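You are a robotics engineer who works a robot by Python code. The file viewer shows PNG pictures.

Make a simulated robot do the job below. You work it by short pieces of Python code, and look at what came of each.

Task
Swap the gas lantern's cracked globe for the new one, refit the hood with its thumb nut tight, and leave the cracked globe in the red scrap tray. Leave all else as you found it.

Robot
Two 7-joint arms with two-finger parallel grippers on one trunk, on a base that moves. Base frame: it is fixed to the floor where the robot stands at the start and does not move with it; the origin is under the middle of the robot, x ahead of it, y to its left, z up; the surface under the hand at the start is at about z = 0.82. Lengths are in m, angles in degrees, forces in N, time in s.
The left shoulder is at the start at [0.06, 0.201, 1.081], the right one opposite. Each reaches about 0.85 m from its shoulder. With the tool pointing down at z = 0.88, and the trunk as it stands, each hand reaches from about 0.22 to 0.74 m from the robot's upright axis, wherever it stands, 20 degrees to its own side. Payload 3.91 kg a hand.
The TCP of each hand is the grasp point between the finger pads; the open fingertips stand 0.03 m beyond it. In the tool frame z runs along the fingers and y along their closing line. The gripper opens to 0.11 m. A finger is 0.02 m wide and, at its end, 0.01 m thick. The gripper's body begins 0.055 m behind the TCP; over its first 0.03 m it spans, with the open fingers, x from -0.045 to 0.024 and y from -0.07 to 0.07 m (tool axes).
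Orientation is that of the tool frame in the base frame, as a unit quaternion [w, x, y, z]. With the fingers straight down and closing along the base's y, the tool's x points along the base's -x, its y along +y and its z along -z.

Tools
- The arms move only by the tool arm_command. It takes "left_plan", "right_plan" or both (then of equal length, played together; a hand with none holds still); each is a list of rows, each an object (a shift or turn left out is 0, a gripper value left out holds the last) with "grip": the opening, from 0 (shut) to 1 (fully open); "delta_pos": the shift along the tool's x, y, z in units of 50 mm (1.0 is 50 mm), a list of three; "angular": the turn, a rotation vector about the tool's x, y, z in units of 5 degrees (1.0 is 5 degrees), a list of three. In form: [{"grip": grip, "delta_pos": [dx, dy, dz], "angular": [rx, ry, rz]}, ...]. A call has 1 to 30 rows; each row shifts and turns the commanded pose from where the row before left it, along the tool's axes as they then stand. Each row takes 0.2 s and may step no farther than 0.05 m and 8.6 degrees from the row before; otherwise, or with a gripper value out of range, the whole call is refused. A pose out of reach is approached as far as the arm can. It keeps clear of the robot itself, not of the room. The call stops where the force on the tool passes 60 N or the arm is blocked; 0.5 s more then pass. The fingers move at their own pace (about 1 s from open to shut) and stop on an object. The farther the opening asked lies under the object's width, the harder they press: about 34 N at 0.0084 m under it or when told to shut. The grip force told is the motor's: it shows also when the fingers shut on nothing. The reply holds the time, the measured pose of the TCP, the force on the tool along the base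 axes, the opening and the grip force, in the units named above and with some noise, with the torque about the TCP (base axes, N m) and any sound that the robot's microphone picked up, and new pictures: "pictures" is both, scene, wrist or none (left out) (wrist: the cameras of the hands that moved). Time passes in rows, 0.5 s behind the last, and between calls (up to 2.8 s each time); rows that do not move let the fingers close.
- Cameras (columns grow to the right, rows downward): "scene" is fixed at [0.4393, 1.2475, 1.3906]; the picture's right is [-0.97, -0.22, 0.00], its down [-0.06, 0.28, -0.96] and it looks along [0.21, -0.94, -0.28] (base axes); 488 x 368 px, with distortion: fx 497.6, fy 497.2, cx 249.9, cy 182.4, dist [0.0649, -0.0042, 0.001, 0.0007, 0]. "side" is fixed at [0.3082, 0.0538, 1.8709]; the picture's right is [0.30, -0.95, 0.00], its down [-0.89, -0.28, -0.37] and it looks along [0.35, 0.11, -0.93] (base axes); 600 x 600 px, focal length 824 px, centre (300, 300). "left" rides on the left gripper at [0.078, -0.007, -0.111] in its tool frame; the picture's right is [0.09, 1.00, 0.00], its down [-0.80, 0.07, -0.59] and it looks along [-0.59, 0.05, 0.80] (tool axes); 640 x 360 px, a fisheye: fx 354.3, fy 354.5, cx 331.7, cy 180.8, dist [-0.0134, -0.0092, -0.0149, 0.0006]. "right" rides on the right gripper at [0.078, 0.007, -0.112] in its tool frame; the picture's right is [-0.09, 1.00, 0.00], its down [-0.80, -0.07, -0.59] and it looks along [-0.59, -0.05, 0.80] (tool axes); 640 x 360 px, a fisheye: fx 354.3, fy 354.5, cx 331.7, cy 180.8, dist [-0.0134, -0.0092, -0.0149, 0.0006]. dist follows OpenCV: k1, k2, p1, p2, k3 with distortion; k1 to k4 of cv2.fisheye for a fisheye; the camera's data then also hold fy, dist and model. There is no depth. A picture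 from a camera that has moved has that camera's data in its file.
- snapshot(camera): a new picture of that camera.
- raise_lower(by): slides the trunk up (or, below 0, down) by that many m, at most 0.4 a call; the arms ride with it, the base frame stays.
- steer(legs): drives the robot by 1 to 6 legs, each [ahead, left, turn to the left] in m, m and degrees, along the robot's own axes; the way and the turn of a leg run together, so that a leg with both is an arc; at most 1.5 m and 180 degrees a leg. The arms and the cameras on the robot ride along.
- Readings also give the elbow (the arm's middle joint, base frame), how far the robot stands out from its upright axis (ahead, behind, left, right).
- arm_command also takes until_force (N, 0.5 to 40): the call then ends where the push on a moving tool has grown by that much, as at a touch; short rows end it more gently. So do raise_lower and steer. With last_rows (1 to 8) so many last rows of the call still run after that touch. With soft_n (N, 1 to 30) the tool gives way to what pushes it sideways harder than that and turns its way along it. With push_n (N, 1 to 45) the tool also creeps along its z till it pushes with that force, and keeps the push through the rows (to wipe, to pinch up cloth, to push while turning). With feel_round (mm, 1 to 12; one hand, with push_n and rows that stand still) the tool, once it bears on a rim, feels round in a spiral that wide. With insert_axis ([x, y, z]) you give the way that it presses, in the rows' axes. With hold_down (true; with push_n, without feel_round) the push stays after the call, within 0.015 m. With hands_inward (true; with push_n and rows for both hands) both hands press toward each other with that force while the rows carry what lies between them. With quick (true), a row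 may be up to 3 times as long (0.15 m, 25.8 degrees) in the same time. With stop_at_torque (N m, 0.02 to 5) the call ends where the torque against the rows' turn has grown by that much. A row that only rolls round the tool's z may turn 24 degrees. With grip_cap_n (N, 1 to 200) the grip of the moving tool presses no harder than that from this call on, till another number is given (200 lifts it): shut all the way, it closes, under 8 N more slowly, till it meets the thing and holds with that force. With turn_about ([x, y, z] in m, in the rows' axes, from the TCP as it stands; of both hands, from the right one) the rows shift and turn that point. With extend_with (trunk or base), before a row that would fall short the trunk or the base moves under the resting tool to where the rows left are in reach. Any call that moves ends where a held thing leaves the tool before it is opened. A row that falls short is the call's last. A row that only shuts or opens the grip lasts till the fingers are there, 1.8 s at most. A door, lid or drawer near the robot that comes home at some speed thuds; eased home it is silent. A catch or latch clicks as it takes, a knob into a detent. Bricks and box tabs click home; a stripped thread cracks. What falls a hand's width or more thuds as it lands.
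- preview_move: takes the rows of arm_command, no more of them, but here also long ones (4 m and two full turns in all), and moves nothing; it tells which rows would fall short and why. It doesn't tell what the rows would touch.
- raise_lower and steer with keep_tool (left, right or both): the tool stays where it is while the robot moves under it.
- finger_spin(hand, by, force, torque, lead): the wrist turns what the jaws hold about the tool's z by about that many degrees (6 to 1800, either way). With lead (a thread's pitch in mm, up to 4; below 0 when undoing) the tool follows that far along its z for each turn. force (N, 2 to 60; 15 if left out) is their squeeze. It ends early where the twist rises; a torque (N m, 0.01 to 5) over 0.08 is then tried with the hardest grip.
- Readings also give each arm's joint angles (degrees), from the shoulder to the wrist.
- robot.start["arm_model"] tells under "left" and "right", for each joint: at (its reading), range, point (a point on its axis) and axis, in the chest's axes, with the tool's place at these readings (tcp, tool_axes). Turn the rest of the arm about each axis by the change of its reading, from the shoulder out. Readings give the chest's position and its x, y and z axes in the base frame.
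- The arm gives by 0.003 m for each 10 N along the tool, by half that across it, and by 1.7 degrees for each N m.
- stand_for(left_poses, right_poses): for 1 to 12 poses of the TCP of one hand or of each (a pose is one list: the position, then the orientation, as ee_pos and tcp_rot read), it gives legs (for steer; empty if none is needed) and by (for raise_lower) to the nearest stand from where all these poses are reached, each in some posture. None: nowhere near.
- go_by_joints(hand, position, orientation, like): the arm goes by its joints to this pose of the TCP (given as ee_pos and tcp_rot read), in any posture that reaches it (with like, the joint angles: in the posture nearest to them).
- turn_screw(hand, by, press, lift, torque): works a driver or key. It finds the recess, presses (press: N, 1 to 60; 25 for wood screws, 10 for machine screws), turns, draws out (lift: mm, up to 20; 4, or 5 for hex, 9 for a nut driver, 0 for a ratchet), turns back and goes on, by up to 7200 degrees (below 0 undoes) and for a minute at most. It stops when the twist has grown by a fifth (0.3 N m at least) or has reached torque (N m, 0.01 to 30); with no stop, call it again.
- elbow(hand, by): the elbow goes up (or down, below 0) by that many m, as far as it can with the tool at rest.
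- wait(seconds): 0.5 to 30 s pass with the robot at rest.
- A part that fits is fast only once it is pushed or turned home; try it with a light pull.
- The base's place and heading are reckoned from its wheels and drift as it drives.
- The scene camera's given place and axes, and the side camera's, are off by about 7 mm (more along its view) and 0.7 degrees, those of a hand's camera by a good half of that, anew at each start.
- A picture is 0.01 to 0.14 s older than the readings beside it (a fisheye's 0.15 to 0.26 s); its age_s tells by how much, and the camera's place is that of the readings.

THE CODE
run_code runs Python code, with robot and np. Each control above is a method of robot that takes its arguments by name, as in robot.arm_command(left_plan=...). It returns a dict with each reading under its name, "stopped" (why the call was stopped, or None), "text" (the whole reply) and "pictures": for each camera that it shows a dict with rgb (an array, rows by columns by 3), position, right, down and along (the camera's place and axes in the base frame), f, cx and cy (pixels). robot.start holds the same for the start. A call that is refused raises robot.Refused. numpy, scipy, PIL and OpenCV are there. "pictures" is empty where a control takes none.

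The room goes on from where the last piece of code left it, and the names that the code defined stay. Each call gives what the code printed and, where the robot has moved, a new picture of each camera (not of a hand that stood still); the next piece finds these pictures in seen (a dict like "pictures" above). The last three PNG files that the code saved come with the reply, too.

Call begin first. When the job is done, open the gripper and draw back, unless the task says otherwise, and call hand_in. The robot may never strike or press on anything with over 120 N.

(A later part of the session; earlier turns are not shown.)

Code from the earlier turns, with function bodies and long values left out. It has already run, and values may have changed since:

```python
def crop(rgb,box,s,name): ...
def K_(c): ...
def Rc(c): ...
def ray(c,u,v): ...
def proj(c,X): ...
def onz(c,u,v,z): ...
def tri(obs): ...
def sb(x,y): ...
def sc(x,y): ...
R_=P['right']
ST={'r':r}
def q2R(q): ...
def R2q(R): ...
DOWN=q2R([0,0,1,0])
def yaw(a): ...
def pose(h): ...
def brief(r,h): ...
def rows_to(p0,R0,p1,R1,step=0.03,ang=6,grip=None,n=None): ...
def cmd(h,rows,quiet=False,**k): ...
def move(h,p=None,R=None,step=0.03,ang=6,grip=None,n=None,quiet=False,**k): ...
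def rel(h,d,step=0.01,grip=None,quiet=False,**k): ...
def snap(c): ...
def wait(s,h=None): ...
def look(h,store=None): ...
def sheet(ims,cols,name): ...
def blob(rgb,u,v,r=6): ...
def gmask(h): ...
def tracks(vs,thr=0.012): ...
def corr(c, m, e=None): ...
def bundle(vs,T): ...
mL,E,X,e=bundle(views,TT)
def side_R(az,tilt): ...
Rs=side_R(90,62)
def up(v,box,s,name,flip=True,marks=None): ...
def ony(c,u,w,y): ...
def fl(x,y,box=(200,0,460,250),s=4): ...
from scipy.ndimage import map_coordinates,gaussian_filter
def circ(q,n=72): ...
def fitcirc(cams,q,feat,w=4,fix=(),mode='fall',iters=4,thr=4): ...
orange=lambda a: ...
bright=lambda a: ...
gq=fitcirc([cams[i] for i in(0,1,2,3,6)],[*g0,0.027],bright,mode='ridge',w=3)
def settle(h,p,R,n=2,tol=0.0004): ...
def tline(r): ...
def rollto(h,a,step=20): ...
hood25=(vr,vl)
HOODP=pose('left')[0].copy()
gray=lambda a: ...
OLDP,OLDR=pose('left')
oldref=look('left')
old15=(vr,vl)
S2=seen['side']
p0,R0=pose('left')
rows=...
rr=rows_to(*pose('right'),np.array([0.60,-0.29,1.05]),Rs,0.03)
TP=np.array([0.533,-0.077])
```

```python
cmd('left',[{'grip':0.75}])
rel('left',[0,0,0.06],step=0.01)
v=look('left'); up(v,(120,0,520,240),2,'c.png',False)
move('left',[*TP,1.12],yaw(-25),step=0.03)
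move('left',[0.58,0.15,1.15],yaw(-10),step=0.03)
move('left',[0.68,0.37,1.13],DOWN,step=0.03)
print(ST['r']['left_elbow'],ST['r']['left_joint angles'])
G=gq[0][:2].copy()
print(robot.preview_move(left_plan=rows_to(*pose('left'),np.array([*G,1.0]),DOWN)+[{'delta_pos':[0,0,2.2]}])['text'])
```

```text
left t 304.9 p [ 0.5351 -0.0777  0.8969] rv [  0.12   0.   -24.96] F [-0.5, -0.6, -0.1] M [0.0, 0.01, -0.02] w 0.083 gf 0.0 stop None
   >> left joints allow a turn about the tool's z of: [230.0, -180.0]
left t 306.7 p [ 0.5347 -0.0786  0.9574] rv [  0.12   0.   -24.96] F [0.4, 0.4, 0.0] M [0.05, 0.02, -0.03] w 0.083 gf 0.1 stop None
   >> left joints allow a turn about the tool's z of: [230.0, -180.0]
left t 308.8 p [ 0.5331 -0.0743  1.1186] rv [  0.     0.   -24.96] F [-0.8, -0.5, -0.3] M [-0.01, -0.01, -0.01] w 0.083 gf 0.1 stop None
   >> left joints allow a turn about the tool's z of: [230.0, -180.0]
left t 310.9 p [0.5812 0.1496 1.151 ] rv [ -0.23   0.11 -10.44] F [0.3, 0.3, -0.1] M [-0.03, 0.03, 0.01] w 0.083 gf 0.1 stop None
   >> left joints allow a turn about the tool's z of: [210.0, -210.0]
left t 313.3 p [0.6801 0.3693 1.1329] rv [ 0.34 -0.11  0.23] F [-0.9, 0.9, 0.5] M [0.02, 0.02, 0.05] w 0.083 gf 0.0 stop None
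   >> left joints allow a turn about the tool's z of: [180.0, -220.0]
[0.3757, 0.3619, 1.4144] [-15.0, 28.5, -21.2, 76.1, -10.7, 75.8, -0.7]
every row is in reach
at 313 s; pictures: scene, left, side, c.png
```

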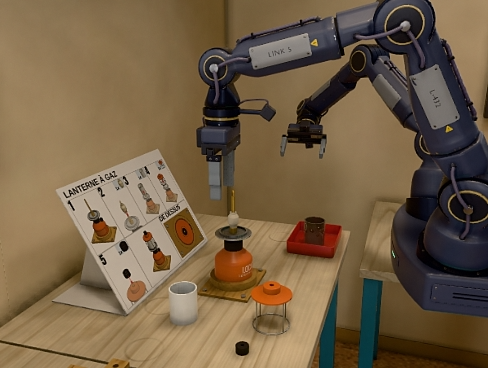

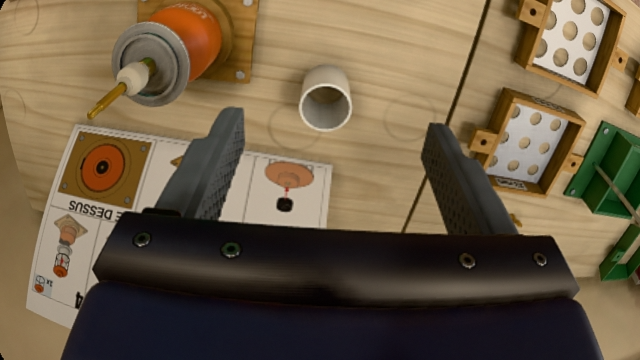

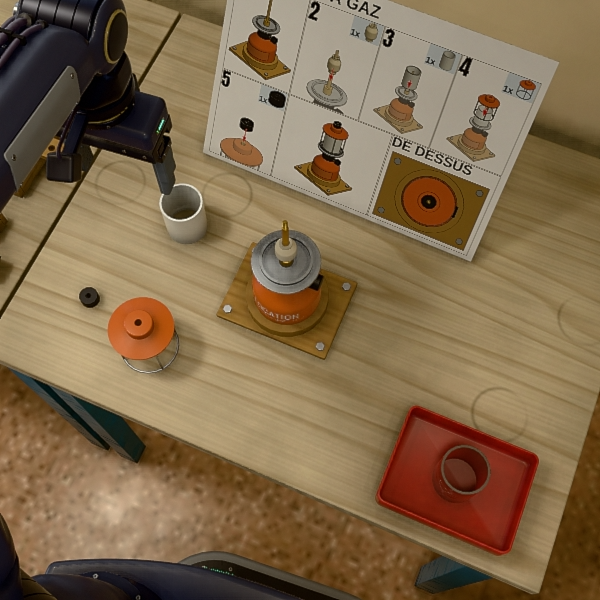

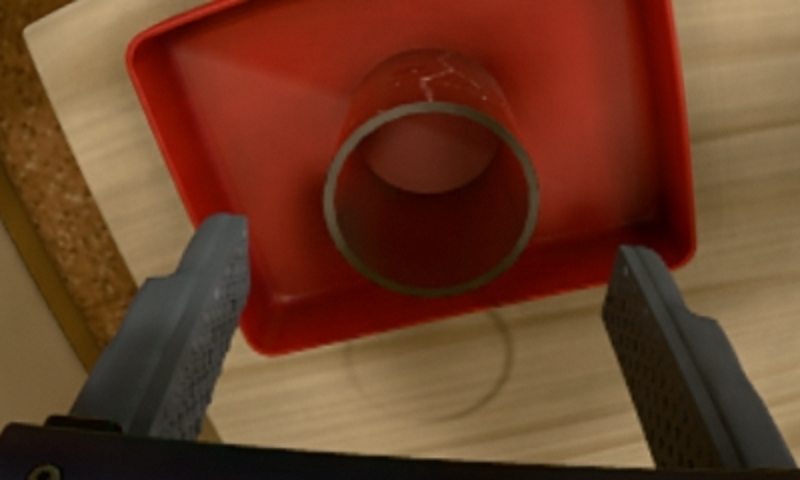

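```python
move('right',[0.70,0.045,1.025],Rs,step=0.03)
move('left',[*G,1.03],DOWN,step=0.02)
move('left',[*G,0.945],DOWN,step=0.012)
v=look('left'); cc=corr(v['c'],mL); brief(ST['r'],'left')
q=fitcirc([cc],gq[0],bright,mode='ridge',w=5,fix=(2,));print(q)
up(v,(230,30,430,210),4,'b.png',False,proj(cc,circ(q[0],36)))
co=corr(oldref['c'],mL)
qo=fitcirc([co],[*OLDP[:2],1.018,0.0269],lambda a:-gray(a),w=4,fix=(3,),mode='abs',thr=3);print('old',qo,OLDP)
```

```text
right t 316.7 p [0.7025 0.0445 1.0247] rv [ 48.27 -48.54  80.5 ] F [0.5, 0.3, 0.2] M [0.03, 0.02, 0.02] w 0.1098 gf 0.1 stop None
   >> right joints allow a turn about the tool's z of: [300.0, -120.0]
left t 319.2 p [0.7671 0.3694 1.0296] rv [-0.11  0.23  0.11] F [-0.1, -0.6, -0.6] M [0.02, 0.0, 0.05] w 0.083 gf 0.1 stop None
   >> left joints allow a turn about the tool's z of: [180.0, -200.0]
left t 321.2 p [0.7681 0.3747 0.9448] rv [ 0.   -0.23 -0.23] F [-0.7, -0.5, 0.3] M [0.01, 0.04, -0.02] w 0.083 gf 0.2 stop None
   >> left joints allow a turn about the tool's z of: [190.0, -200.0]
left t 321.7 p [0.7679 0.3744 0.9453] rv [ 0.   -0.23 -0.23] F [0.0, 0.2, 0.2] M [-0.03, 0.03, 0.0] w 0.083 gf 0.1 stop None
(array([0.7671, 0.3709, 0.8878, 0.028 ]), np.float64(0.10357304405985007), 72)
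old (array([0.7038, 0.2018, 1.019 , 0.0269]), np.float64(0.11126509415326723), 44) [0.702  0.2013 1.0247]
at 322 s; pictures: scene, right, left, side, b.png
```

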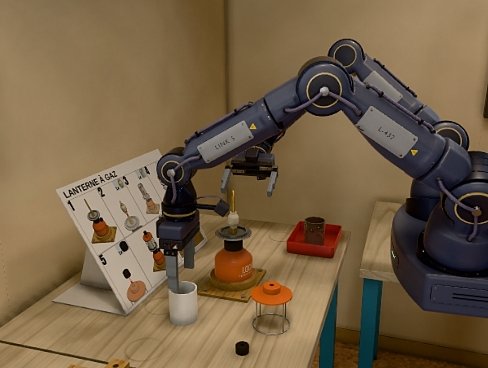

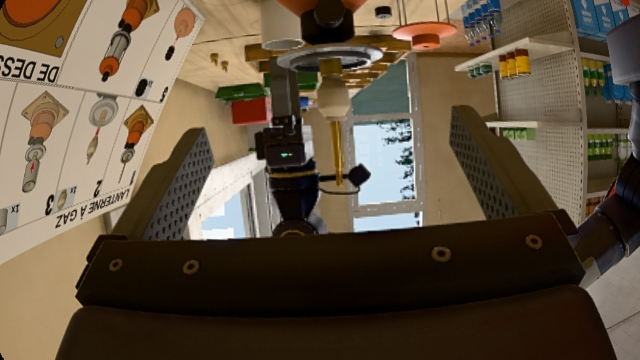

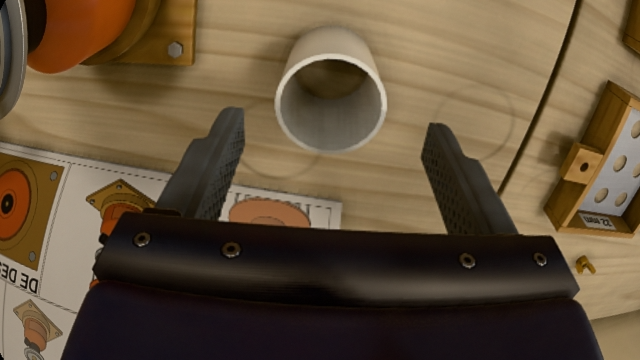

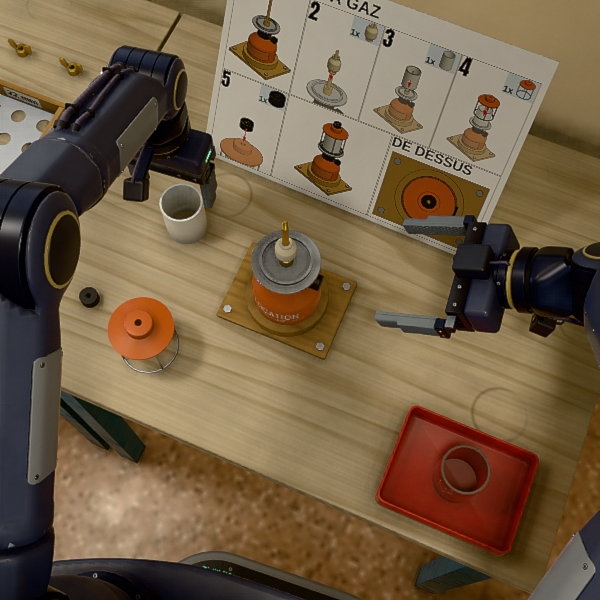

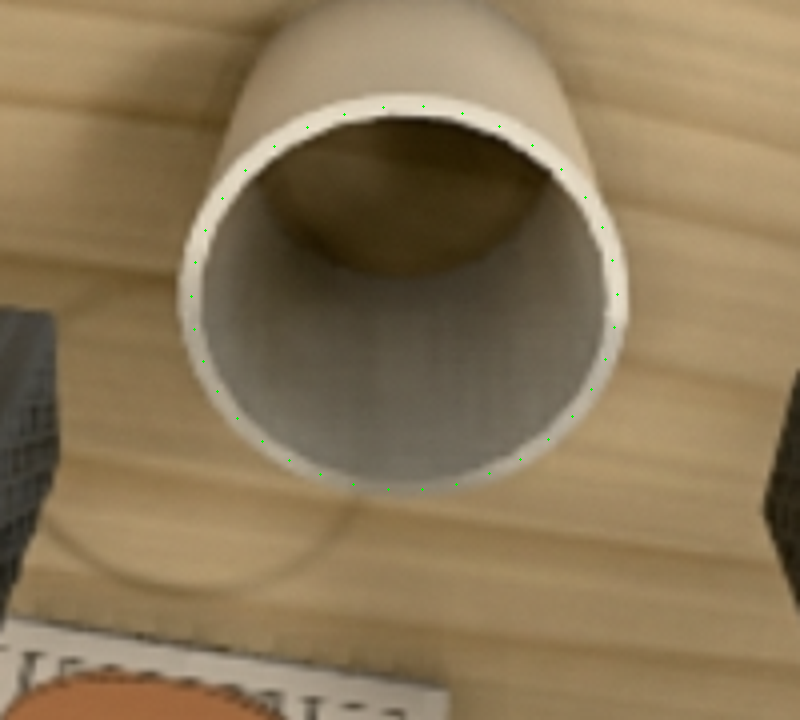

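```python
GP=np.array([0.7663,0.3706,0.8935])
p0,R0=pose('left')
move('left',[GP[0],GP[1]+0.001,0.925],DOWN,step=0.005)
move('left',GP,DOWN,step=0.004,until_force=3)
v=look('left'); cc=corr(v['c'],mL); brief(ST['r'],'left')
q=fitcirc([cc],[0.7671,0.3709,0.8878,0.028],bright,mode='ridge',w=5,fix=(3,));print(q,q[0][:3]-v['p'])
```

```text
left t 323.0 p [0.7665 0.37   0.9254] rv [ 0.   -0.11  0.23] F [0.4, 0.5, -0.2] M [-0.02, -0.01, -0.02] w 0.083 gf 0.0 stop None
   >> left joints allow a turn about the tool's z of: [190.0, -200.0]
left t 325.0 p [0.7666 0.3714 0.8925] rv [ 0.   -0.11  0.23] F [-0.4, 0.6, 0.6] M [-0.01, -0.01, 0.0] w 0.083 gf 0.1 stop None
   >> left joints allow a turn about the tool's z of: [190.0, -200.0]
left t 325.5 p [0.7665 0.3713 0.8926] rv [ 0.   -0.11  0.23] F [0.1, -0.3, 0.5] M [-0.02, 0.03, 0.01] w 0.083 gf 0.1 stop None
(array([0.769 , 0.3713, 0.8882, 0.028 ]), np.float64(0.21004464082024693), 63) [ 0.0025  0.     -0.0044]
at 326 s; pictures: scene, left, side
```

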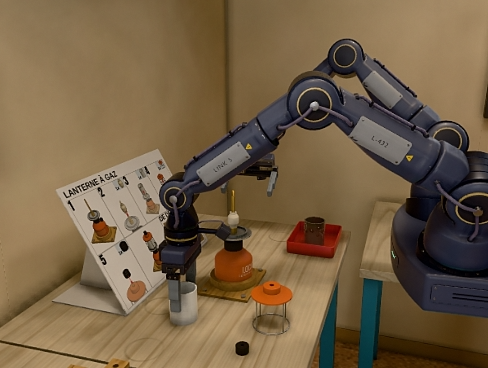

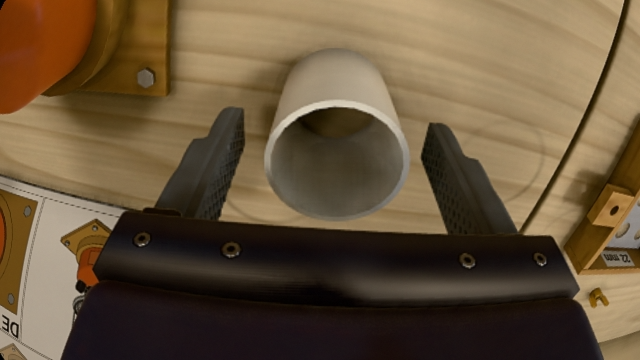

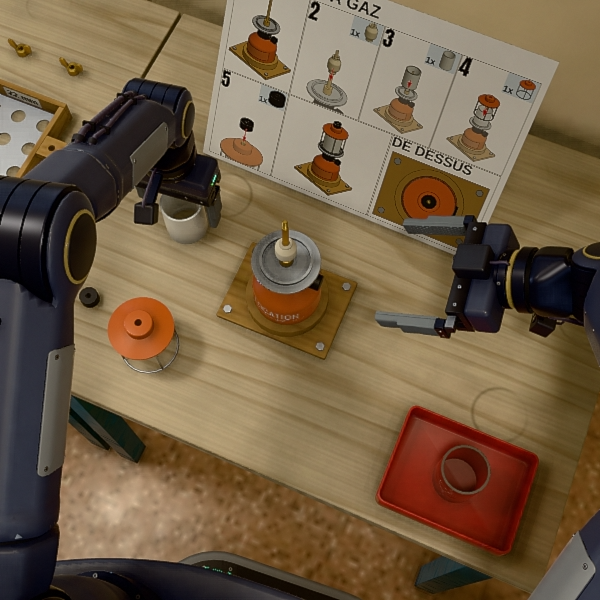

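```python
cmd('left',[{'grip':0.0}],grip_cap_n=7)
wait(1,'left'); NEWP=pose('left')[0].copy()
rel('left',[0,0,0.03],step=0.004)
v=look('left'); cc=corr(v['c'],mL)
q=fitcirc([cc],[*(v['p']+[0.0025,0,-0.0044]),0.028],bright,mode='ridge',w=5,fix=(3,));print(q,q[0][:3]-v['p'])
if ST['r']['left_grip_width']>0.055:
    move('left',[0.735,0.365,1.16],DOWN,step=0.012)
    move('left',[0.702,0.2008,1.16],DOWN,step=0.012)
    vr=look('right');vl=look('left');brief(ST['r'],'left')
    print(ST['r']['left_elbow'],ST['r']['left_joint angles'])
    up(vr,(220,0,440,240),4,'a.png')
```

```text
left t 328.7 p [0.7657 0.3705 0.8924] rv [ 0.    0.11 -0.23] F [1.1, 0.0, -0.2] M [0.03, 0.01, -0.01] w 0.0573 gf 7.1 stop None
   >> left joints allow a turn about the tool's z of: [190.0, -200.0]
left t 329.7 p [0.7658 0.3704 0.8924] rv [ 0.    0.11 -0.23] F [-0.1, 0.2, -0.6] M [-0.01, -0.02, -0.01] w 0.0573 gf 6.7 stop None
left t 331.6 p [0.7661 0.3717 0.9232] rv [ 0.    0.11 -0.23] F [-0.2, 0.0, -0.7] M [-0.02, -0.03, 0.02] w 0.0573 gf 6.3 stop None
   >> left joints allow a turn about the tool's z of: [190.0, -200.0]
(array([0.7719, 0.3707, 0.9114, 0.028 ]), np.float64(0.9108071200452448), 65) [ 0.0058 -0.0009 -0.0114]
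left t 336.6 p [0.7344 0.3636 1.1608] rv [0.   0.11 0.23] F [-0.2, -0.4, 0.4] M [-0.02, 0.0, 0.02] w 0.0573 gf 6.8 stop None
   >> left joints allow a turn about the tool's z of: [180.0, -200.0]
left t 340.0 p [0.7023 0.202  1.1595] rv [ 0.11  0.   -0.11] F [0.0, 0.4, -1.0] M [0.02, -0.02, 0.0] w 0.0573 gf 6.9 stop None
   >> left joints allow a turn about the tool's z of: [200.0, -190.0]
left t 341.0 p [0.7024 0.2022 1.1595] rv [ 0.11  0.   -0.11] F [0.4, -0.8, -0.7] M [0.02, 0.02, -0.02] w 0.0573 gf 7.2 stop None
[0.4025, 0.2914, 1.4058] [-30.5, 38.9, -19.1, 65.6, -7.8, 82.2, 16.5]
at 341 s; pictures: scene, left, side, a.png
```

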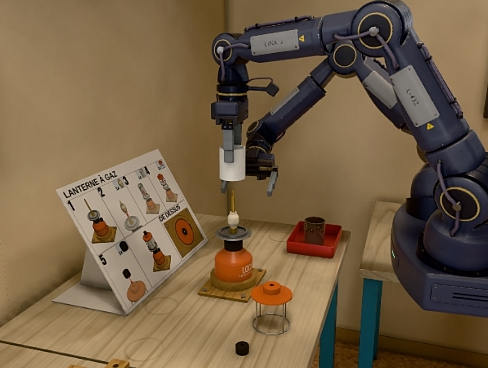

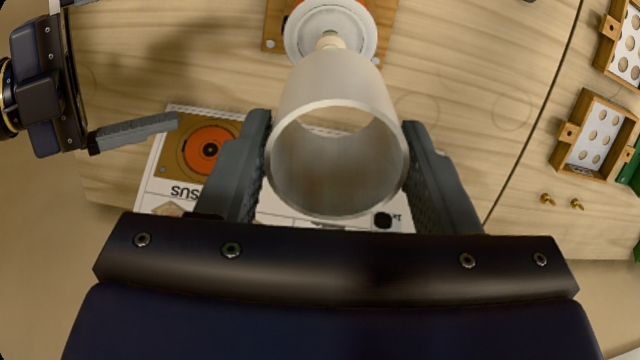

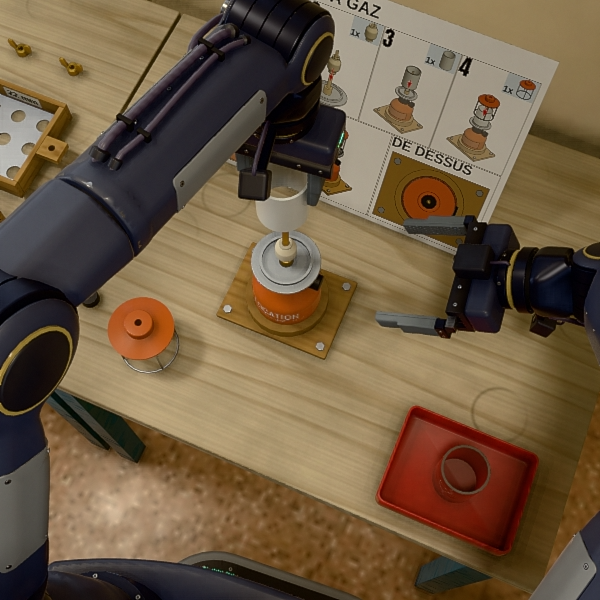

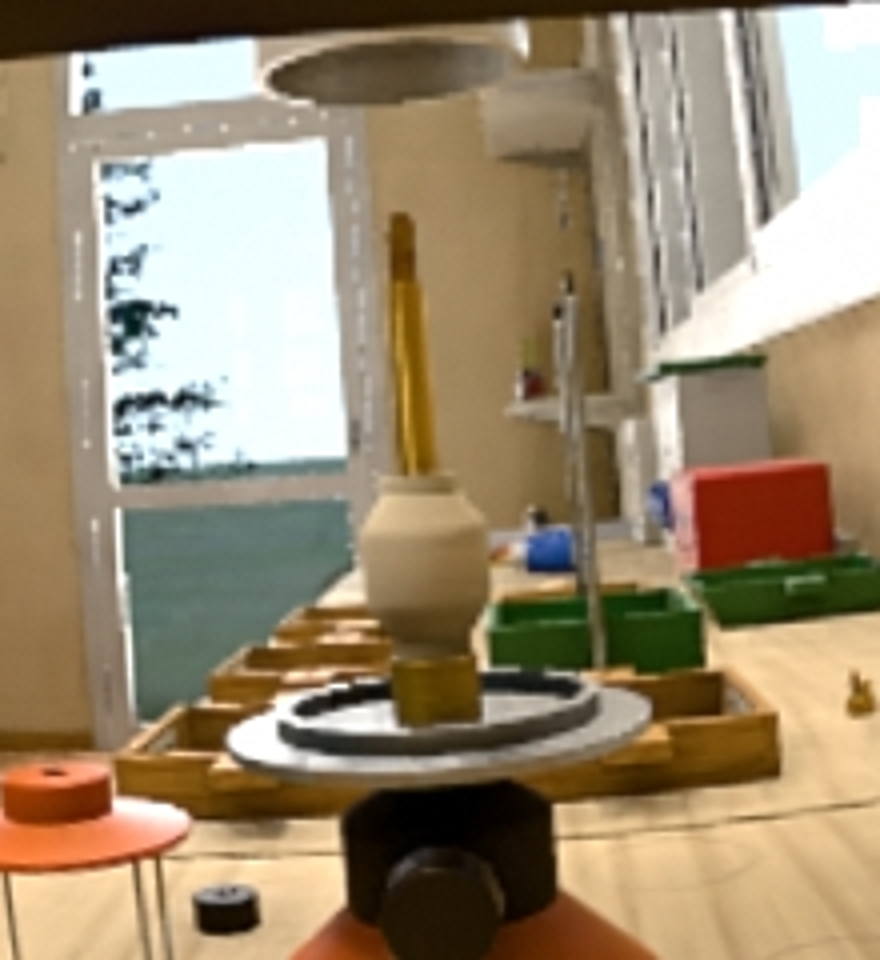

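```python
rel('left',[0,-0.0008,-0.07],step=0.004,until_force=3)
vr=look('right');a=up(vr,(220,0,440,240),3,None);vl=look('left');b=up(vl,(220,0,440,240),3,None,False)
sheet([a,b],2,'a.png')
```

```text
left t 345.0 p [0.7014 0.2009 1.0874] rv [ 0.11  0.   -0.11] F [-0.3, 0.8, 0.0] M [0.0, 0.01, -0.02] w 0.0573 gf 6.8 stop None
   >> left joints allow a turn about the tool's z of: [210.0, -190.0]
at 346 s; pictures: scene, left, side, a.png
```

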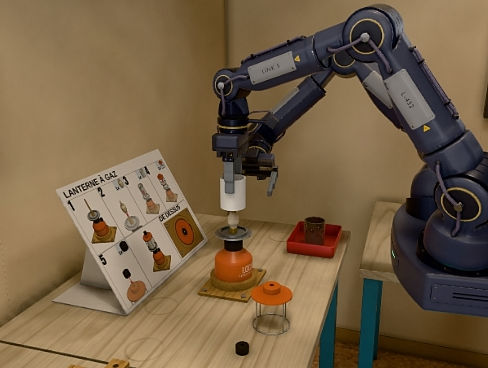

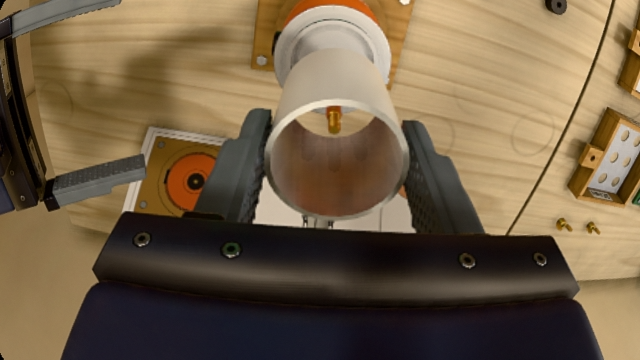

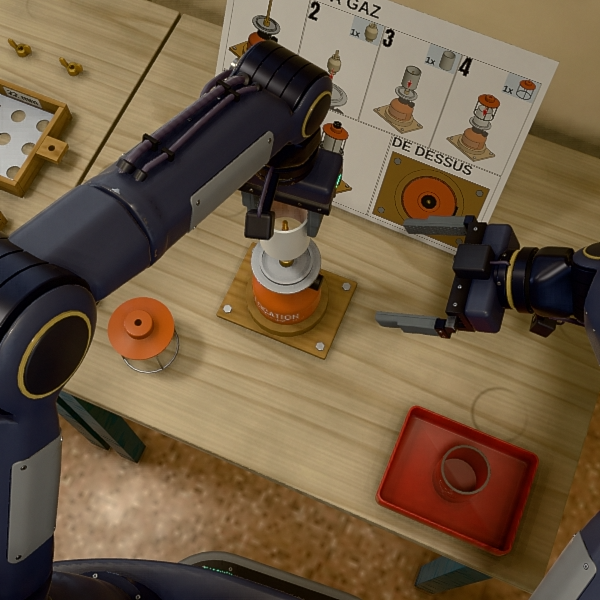

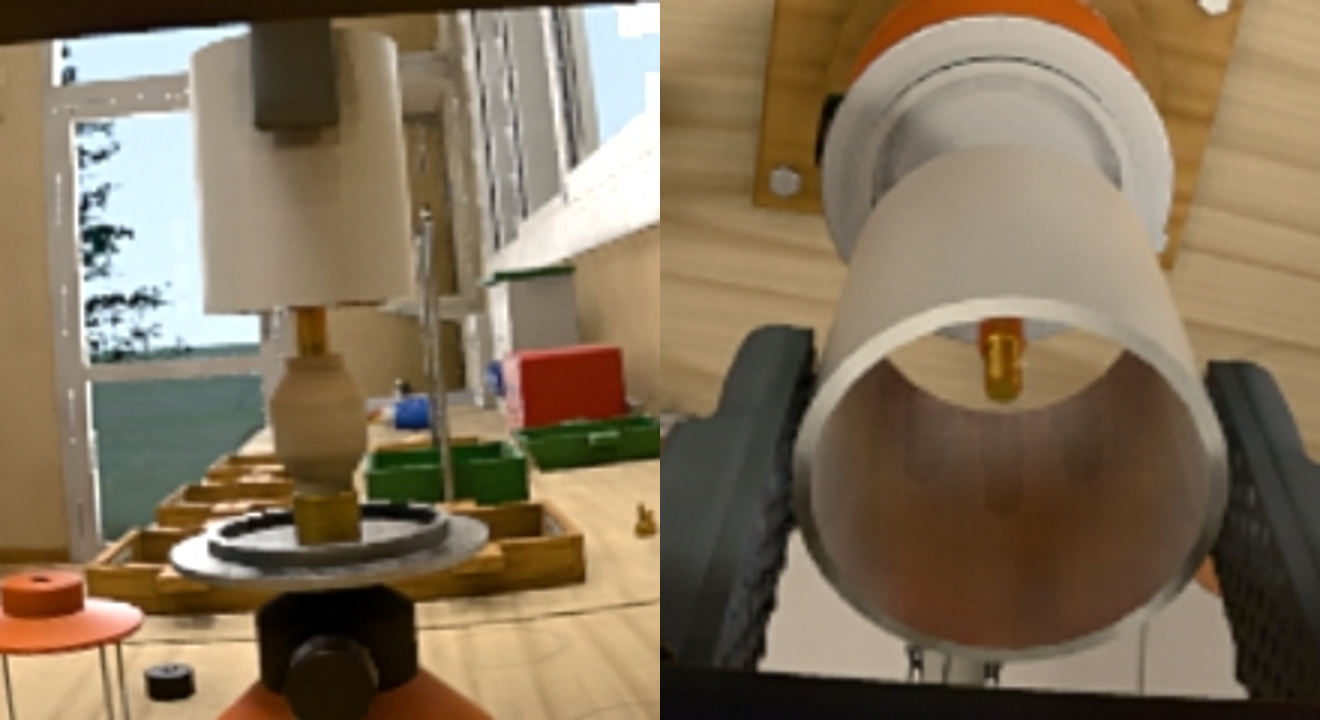

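```python
rel('left',[0.0005,0,-0.053],step=0.003,until_force=3)
vr=look('right');a=up(vr,(270,10,390,130),6,None);vl=look('left');b=up(vl,(250,0,420,170),720/170,None,False);brief(ST['r'],'left')
sheet([a,b[:720,:720]],2,'a.png')
sheet([up(oldref,(250,0,420,120),4,None,False),up(old15[1],(250,0,420,120),4,None,False)],2,'b.png')
```

```text
left t 350.0 p [0.7027 0.1989 1.0357] rv [ 0.11  0.   -0.11] F [-0.7, -0.7, -0.6] M [0.03, 0.01, -0.03] w 0.0573 gf 6.7 stop None
   >> left joints allow a turn about the tool's z of: [210.0, -190.0]
left t 351.0 p [0.7025 0.1989 1.036 ] rv [ 0.11  0.   -0.11] F [-0.2, 0.5, -1.4] M [0.03, 0.0, 0.04] w 0.0573 gf 7.4 stop None
at 351 s; pictures: scene, left, side, a.png, b.png
```

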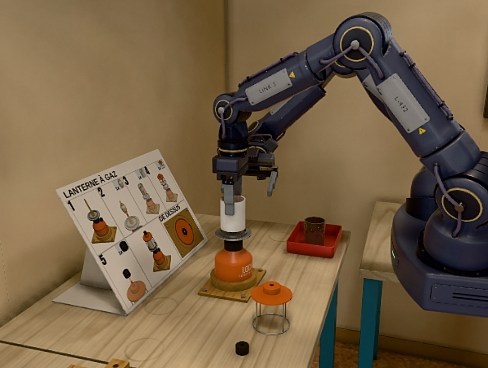

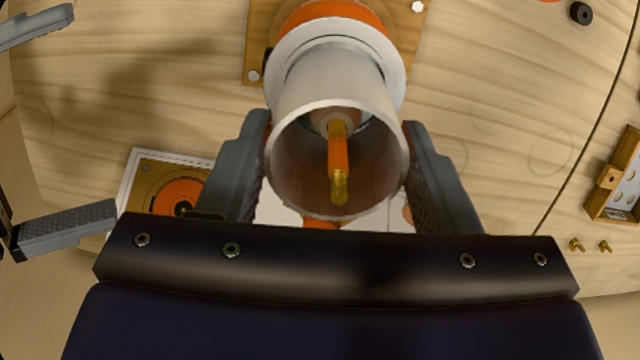

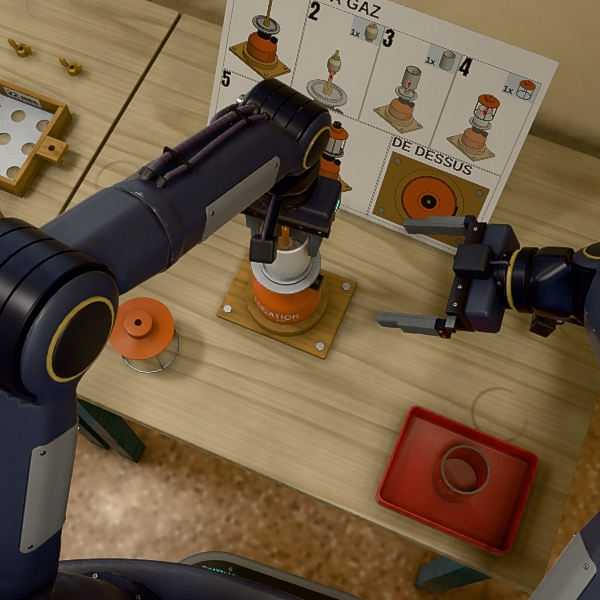

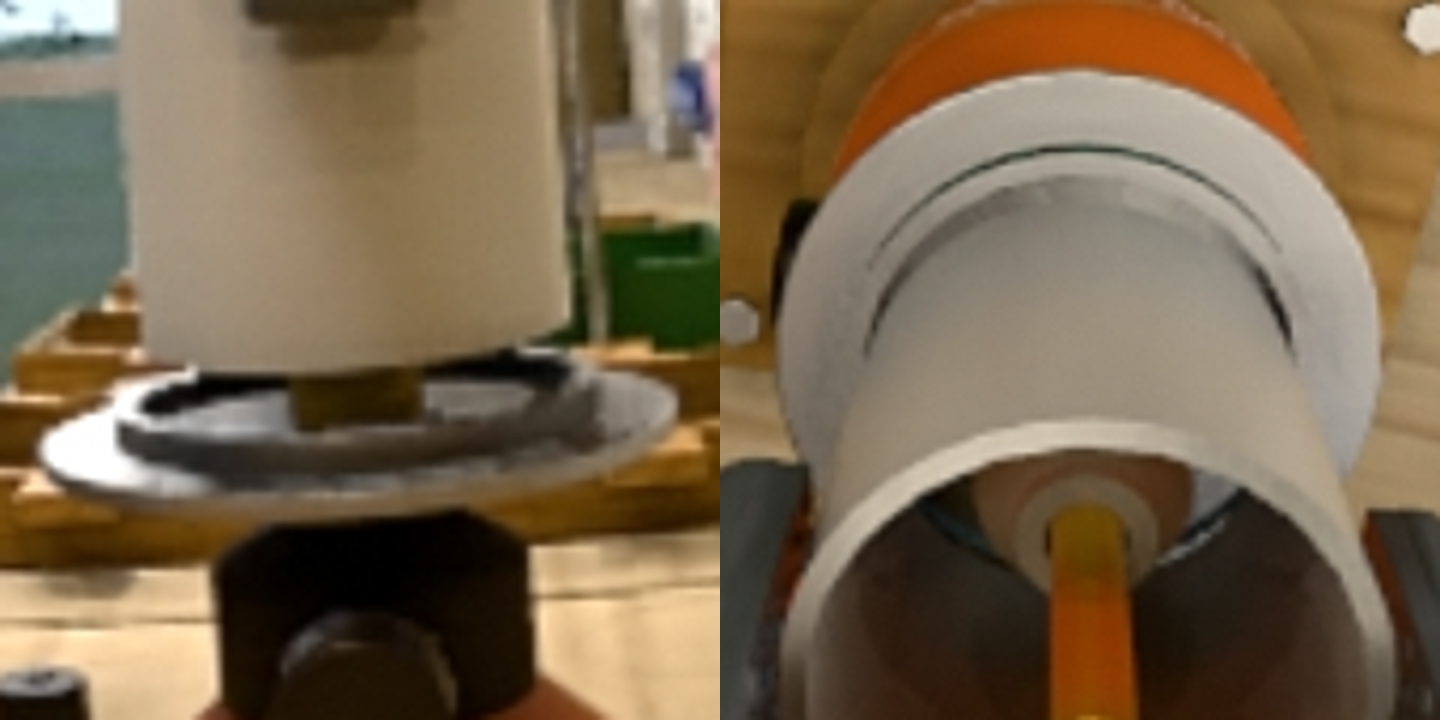

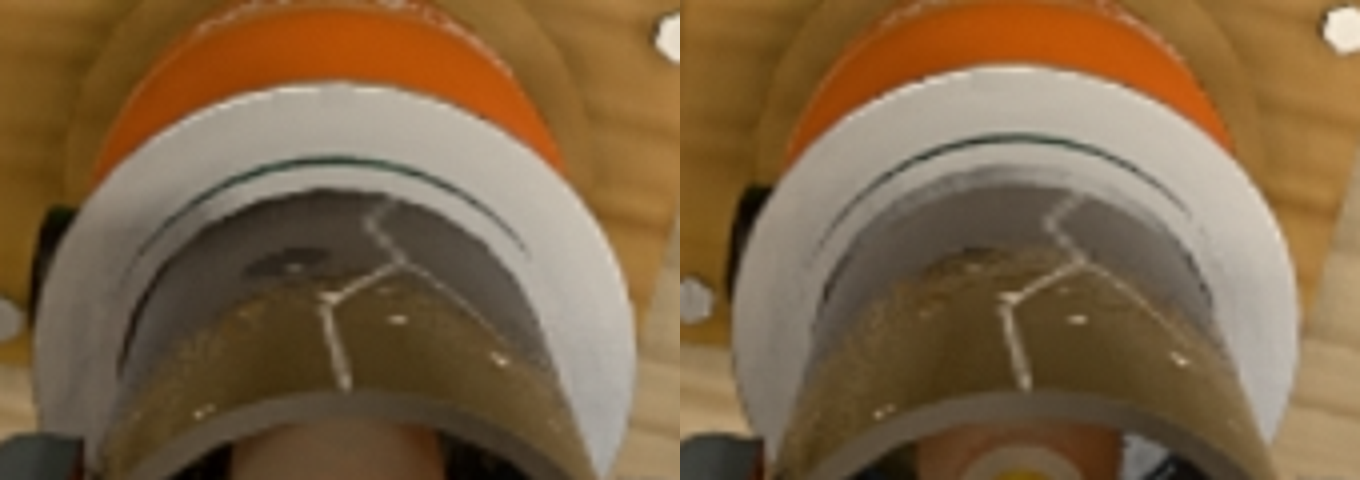

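```python
rel('left',[-0.0003,0.0007,-0.004],step=0.001,until_force=2.5)
rel('left',[0,0,-0.012],step=0.0007,until_force=2.5)
vr=look('right');a=up(vr,(270,10,390,130),6,None);vl=look('left');b=up(vl,(250,0,420,170),720/170,None,False);brief(ST['r'],'left')
sheet([a,b[:720,:720]],2,'a.png')
```

```text
left t 352.4 p [0.701  0.2013 1.0315] rv [ 0.11  0.   -0.11] F [0.4, -0.3, -0.7] M [-0.02, -0.01, 0.02] w 0.0573 gf 6.7 stop None
   >> left joints allow a turn about the tool's z of: [210.0, -190.0]
left t 355.8 p [0.7018 0.2002 1.0249] rv [ 0.11  0.   -0.11] F [-0.1, 0.9, 0.5] M [-0.04, 0.04, -0.01] w 0.0573 gf 7.0 stop stopped in row 14 (left hand): the force on the tool changed by as much as was asked; the commanded pose now lies on the row's line, as far along as the tool got
   >> left joints allow a turn about the tool's z of: [210.0, -190.0]
   >> stopped in row 14 (left hand): the force on the tool changed by as much as was asked; the commanded pose now lies on the row's line, as far along as the tool got
left t 356.8 p [0.7019 0.2003 1.0249] rv [ 0.11  0.   -0.11] F [0.0, 0.3, -1.2] M [0.02, 0.0, -0.01] w 0.0573 gf 7.0 stop None
at 357 s; pictures: scene, left, side, a.png
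```

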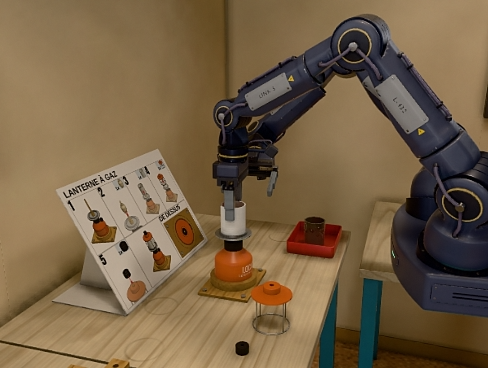

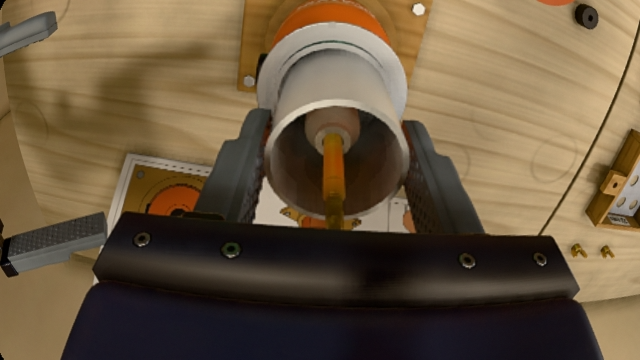

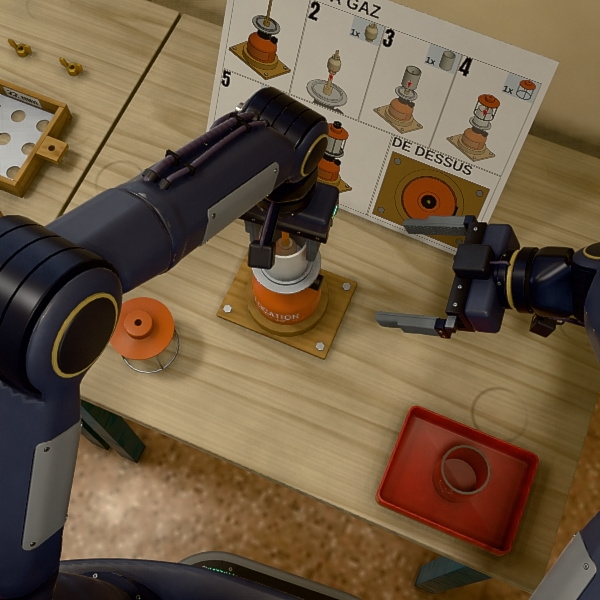

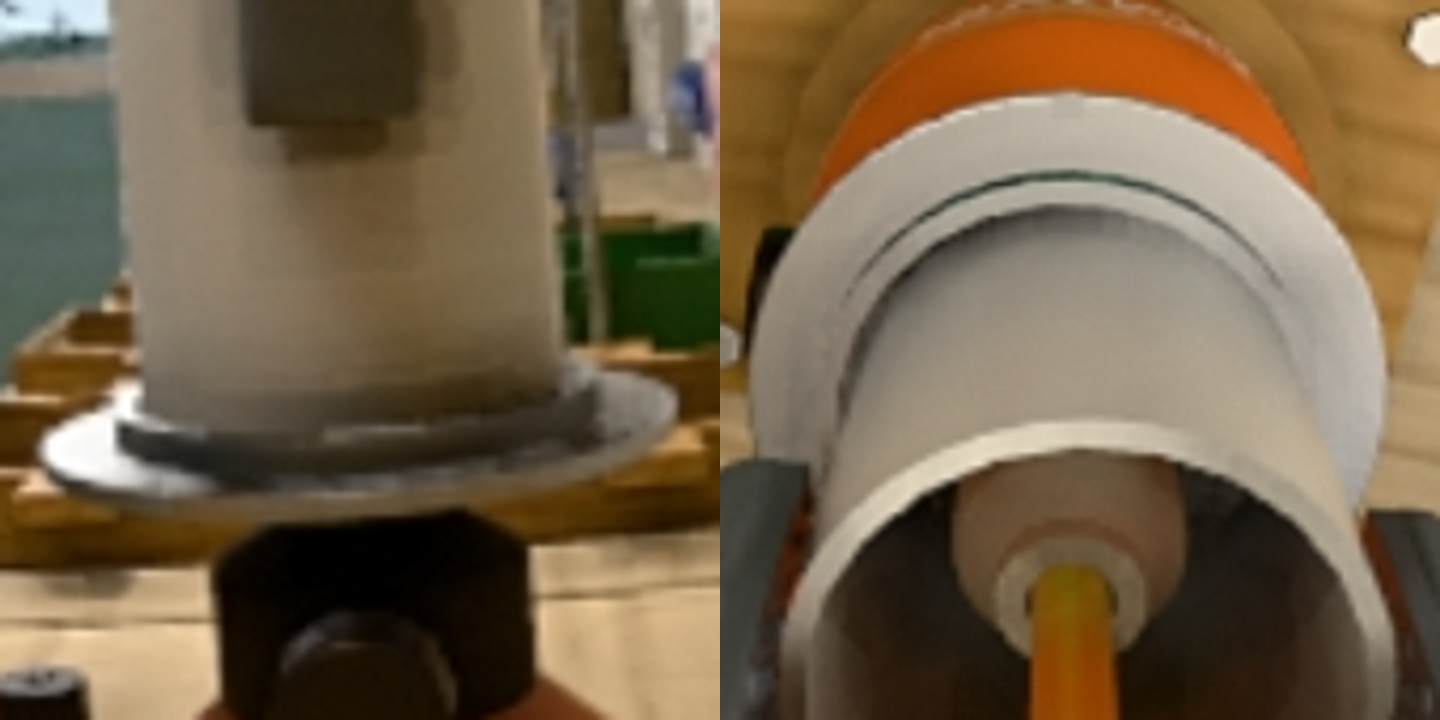

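```python
rel('left',[0.0003,-0.0006,0],step=0.001)
rel('left',[0,0,-0.004],step=0.0004,until_force=3)
vr=look('right');a=up(vr,(270,10,390,130),6,None);vl=look('left');b=up(vl,(250,0,420,170),720/170,None,False);brief(ST['r'],'left')
sheet([a,b[:720,:720]],2,'a.png')
```

```text
left t 358.0 p [0.7009 0.2001 1.0249] rv [ 0.11 -0.11 -0.11] F [0.3, 0.5, 1.5] M [-0.04, 0.02, 0.05] w 0.0573 gf 6.5 stop None
   >> left joints allow a turn about the tool's z of: [210.0, -190.0]
left t 359.7 p [0.7017 0.2005 1.0235] rv [ 0.11  0.   -0.11] F [-0.2, -0.1, -1.1] M [-0.02, 0.0, 0.0] w 0.0573 gf 7.1 stop stopped in row 6 (left hand): the force on the tool changed by as much as was asked; the commanded pose now lies on the row's line, as far along as the tool got
   >> left joints allow a turn about the tool's z of: [210.0, -190.0]
   >> stopped in row 6 (left hand): the force on the tool changed by as much as was asked; the commanded pose now lies on the row's line, as far along as the tool got
left t 360.7 p [0.7018 0.2004 1.0236] rv [ 0.11  0.   -0.11] F [-0.4, -0.6, 0.0] M [-0.01, 0.03, 0.02] w 0.0573 gf 6.3 stop None
at 361 s; pictures: scene, side, a.png
```

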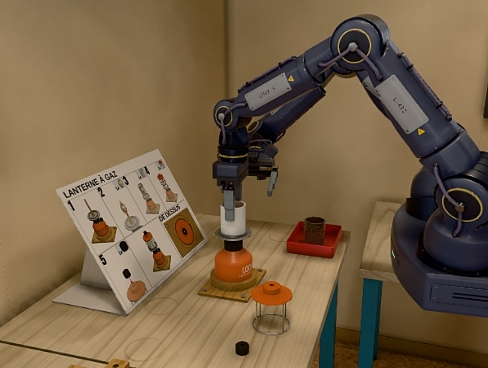

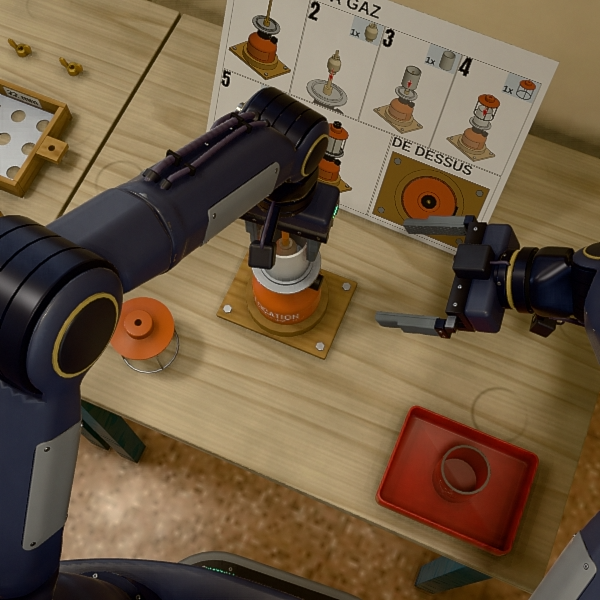

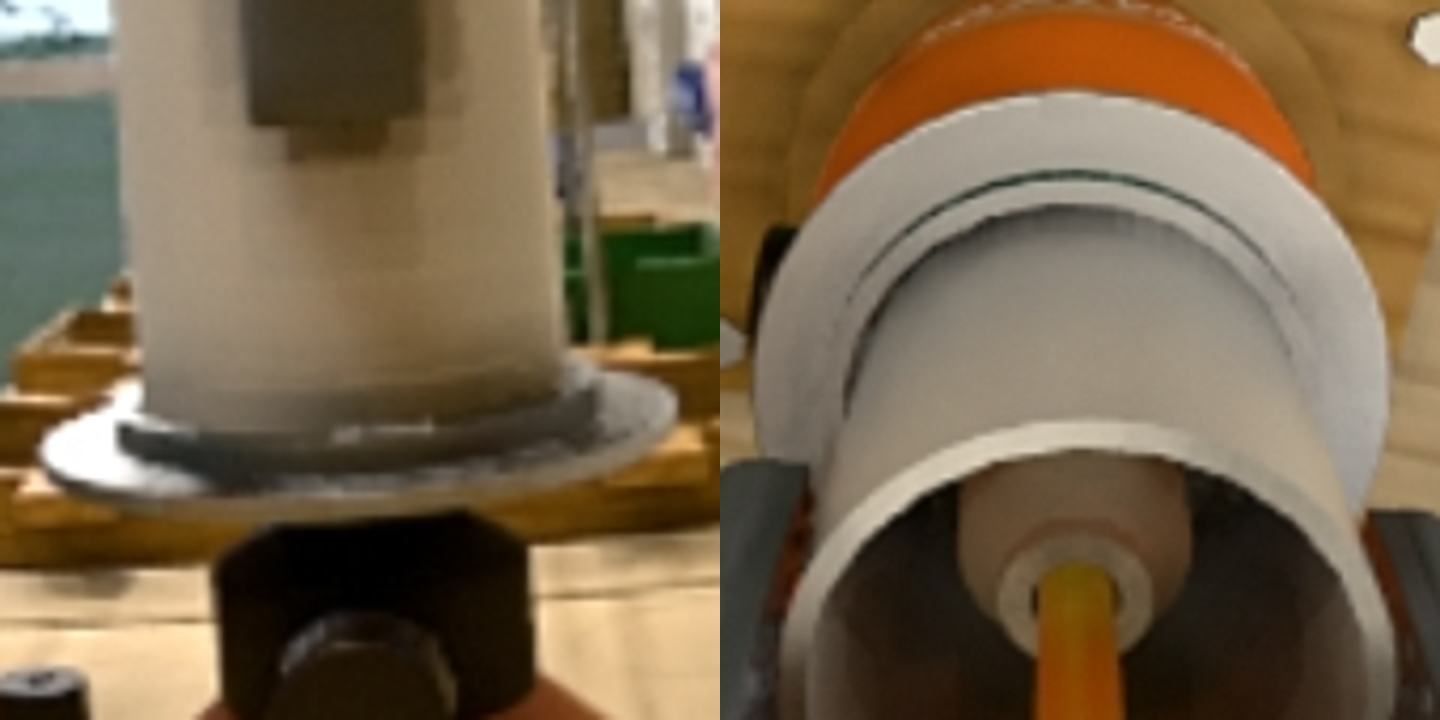

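```python
cmd('left',[{'grip':0.75}])
rel('left',[0,0,0.087],step=0.008)
vr=look('right');vl=look('left');brief(ST['r'],'left')
cc=corr(vl['c'],mL)
q=fitcirc([cc],[0.703,0.2005,1.018,0.028],bright,mode='ridge',w=3,fix=(3,));print(q)
b=up(vl,(245,0,425,180),4,None,False,proj(cc,circ(q[0],36)))
a=up(vr,(240,15,420,195),4,None)
sheet([a,b],2,'a.png')
c=vr['c']
g=gaussian_filter(c['rgb'].astype(float)[...,2],0.5)
newside=vr
```

```text
left t 361.7 p [0.7019 0.2001 1.0233] rv [ 0.11  0.   -0.11] F [-0.4, 0.1, -0.6] M [0.02, 0.02, 0.02] w 0.0826 gf 0.1 stop None
   >> left joints allow a turn about the tool's z of: [210.0, -190.0]
left t 364.4 p [0.7004 0.2002 1.1111] rv [ 0.11  0.   -0.11] F [0.1, -0.6, 0.3] M [0.04, -0.01, 0.03] w 0.0826 gf 0.0 stop None
   >> left joints allow a turn about the tool's z of: [210.0, -190.0]
left t 365.4 p [0.7005 0.2001 1.1109] rv [ 0.11  0.   -0.11] F [0.4, -0.7, -0.1] M [0.01, -0.01, 0.0] w 0.0826 gf 0.1 stop None
(array([0.7032, 0.2007, 1.0184, 0.028 ]), np.float64(0.09718181260724293), 72)
at 365 s; pictures: scene, left, side, a.png
```

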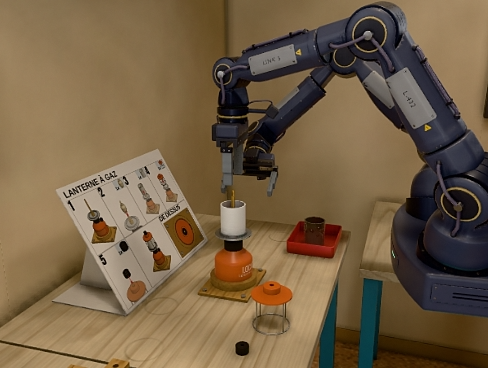

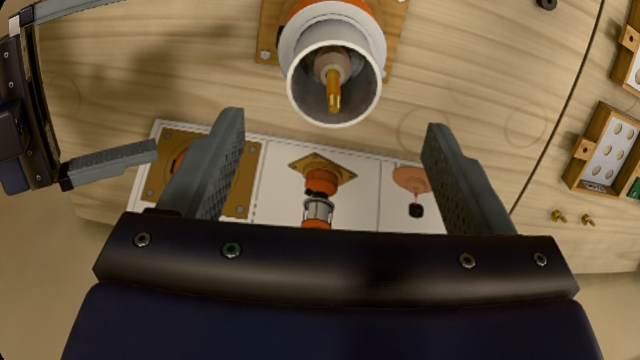

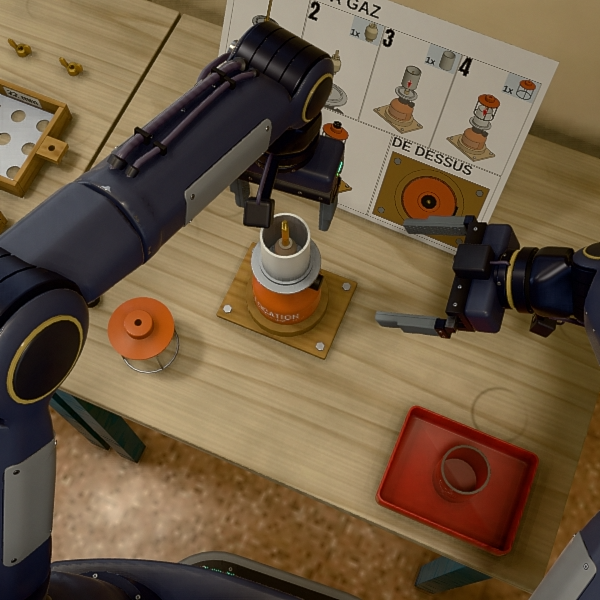

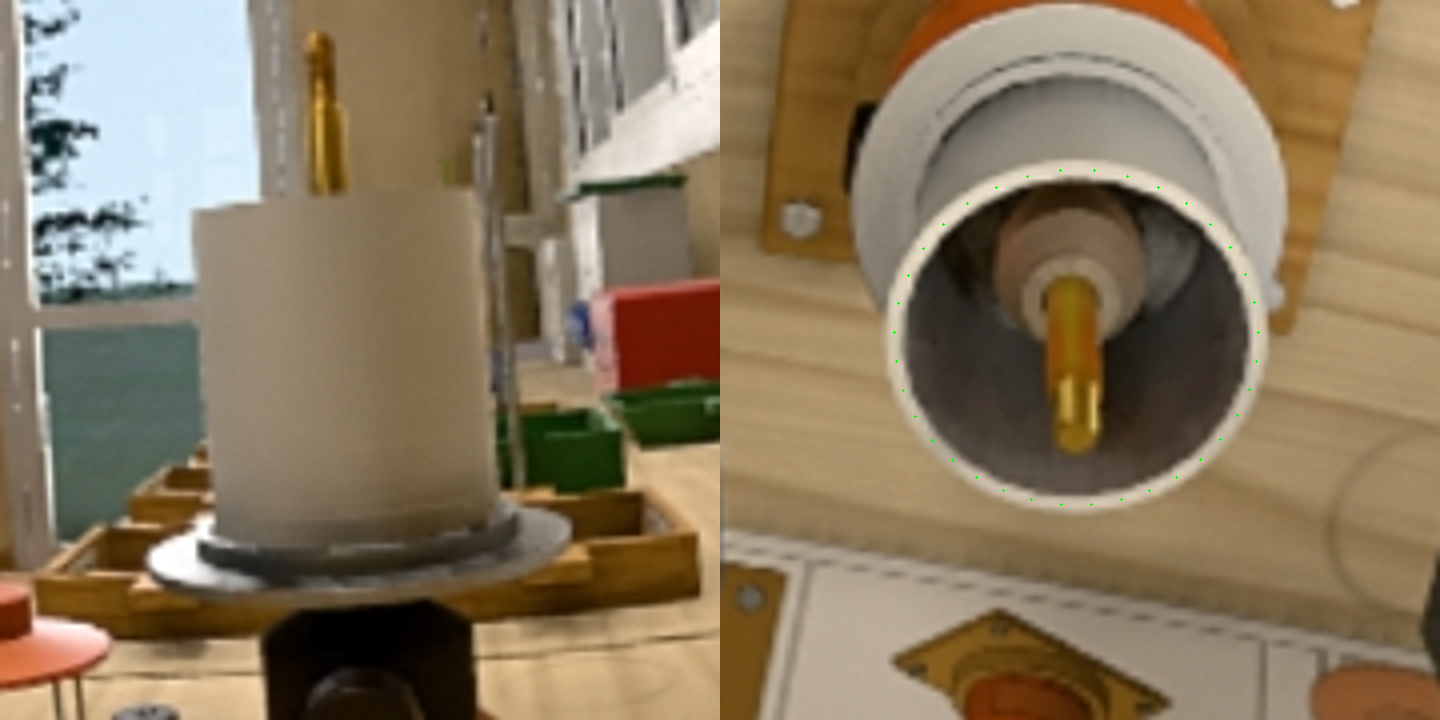

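```python
move('left',[0.66,0.28,1.125],DOWN,step=0.025,grip=0.5)
move('left',[HOODP[0],HOODP[1],1.10],DOWN,step=0.025)
move('left',[HOODP[0],HOODP[1],0.97],DOWN,step=0.015)
v=look('left'); cc=corr(v['c'],mL)
q=fitcirc([cc],[HOODP[0],HOODP[1],0.889,0.0424],orange,w=5,fix=(3,));print(q)
ch=corr(hood25[1]['c'],mL); 
qh=fitcirc([ch],[*(hood25[1]['p']+[0,0,-0.0395]),0.0424],orange,w=5,fix=(3,));print(qh,qh[0][:3]-hood25[1]['p'])
move('left',[HOODP[0],HOODP[1],0.9283],DOWN,step=0.004,until_force=3)
v=look('left');brief(ST['r'],'left')
sheet([up(hood25[1],(245,20,425,200),4,None,False),up(v,(245,20,425,200),4,None,False)],2,'a.png')
```

```text
left t 367.6 p [0.6616 0.2805 1.1242] rv [ 0.    0.11 -0.23] F [0.0, 0.2, -0.1] M [-0.03, -0.01, 0.0] w 0.0576 gf 0.1 stop None
   >> left joints allow a turn about the tool's z of: [200.0, -210.0]
left t 369.2 p [0.5825 0.3558 1.1002] rv [ 0.   -0.46  0.34] F [-0.1, -0.8, -0.2] M [-0.02, 0.0, -0.01] w 0.0565 gf 0.1 stop None
   >> left joints allow a turn about the tool's z of: [180.0, -240.0]
left t 373.7 p [0.5862 0.3547 0.9702] rv [-0.23  0.34 -0.11] F [0.1, 0.3, 0.9] M [0.02, 0.03, 0.01] w 0.0574 gf 0.0 stop None
   >> left joints allow a turn about the tool's z of: [200.0, -230.0]
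(array([0.5831, 0.3561, 0.8878, 0.0424]), np.float64(0.10288579354898275), 72)
(array([0.7023, 0.1991, 1.0467, 0.0424]), np.float64(0.3665564056806753), 54) [ 0.0001 -0.0013 -0.0387]
left t 376.7 p [0.5847 0.3562 0.9286] rv [-0.11  0.   -0.11] F [0.4, 0.2, 0.2] M [-0.02, 0.0, -0.01] w 0.055 gf 0.0 stop None
   >> left joints allow a turn about the tool's z of: [210.0, -230.0]
left t 377.2 p [0.5847 0.3562 0.9288] rv [-0.11  0.   -0.11] F [0.5, -0.1, -0.6] M [0.02, 0.0, -0.01] w 0.055 gf 0.2 stop None
at 377 s; pictures: scene, left, side, a.png
```

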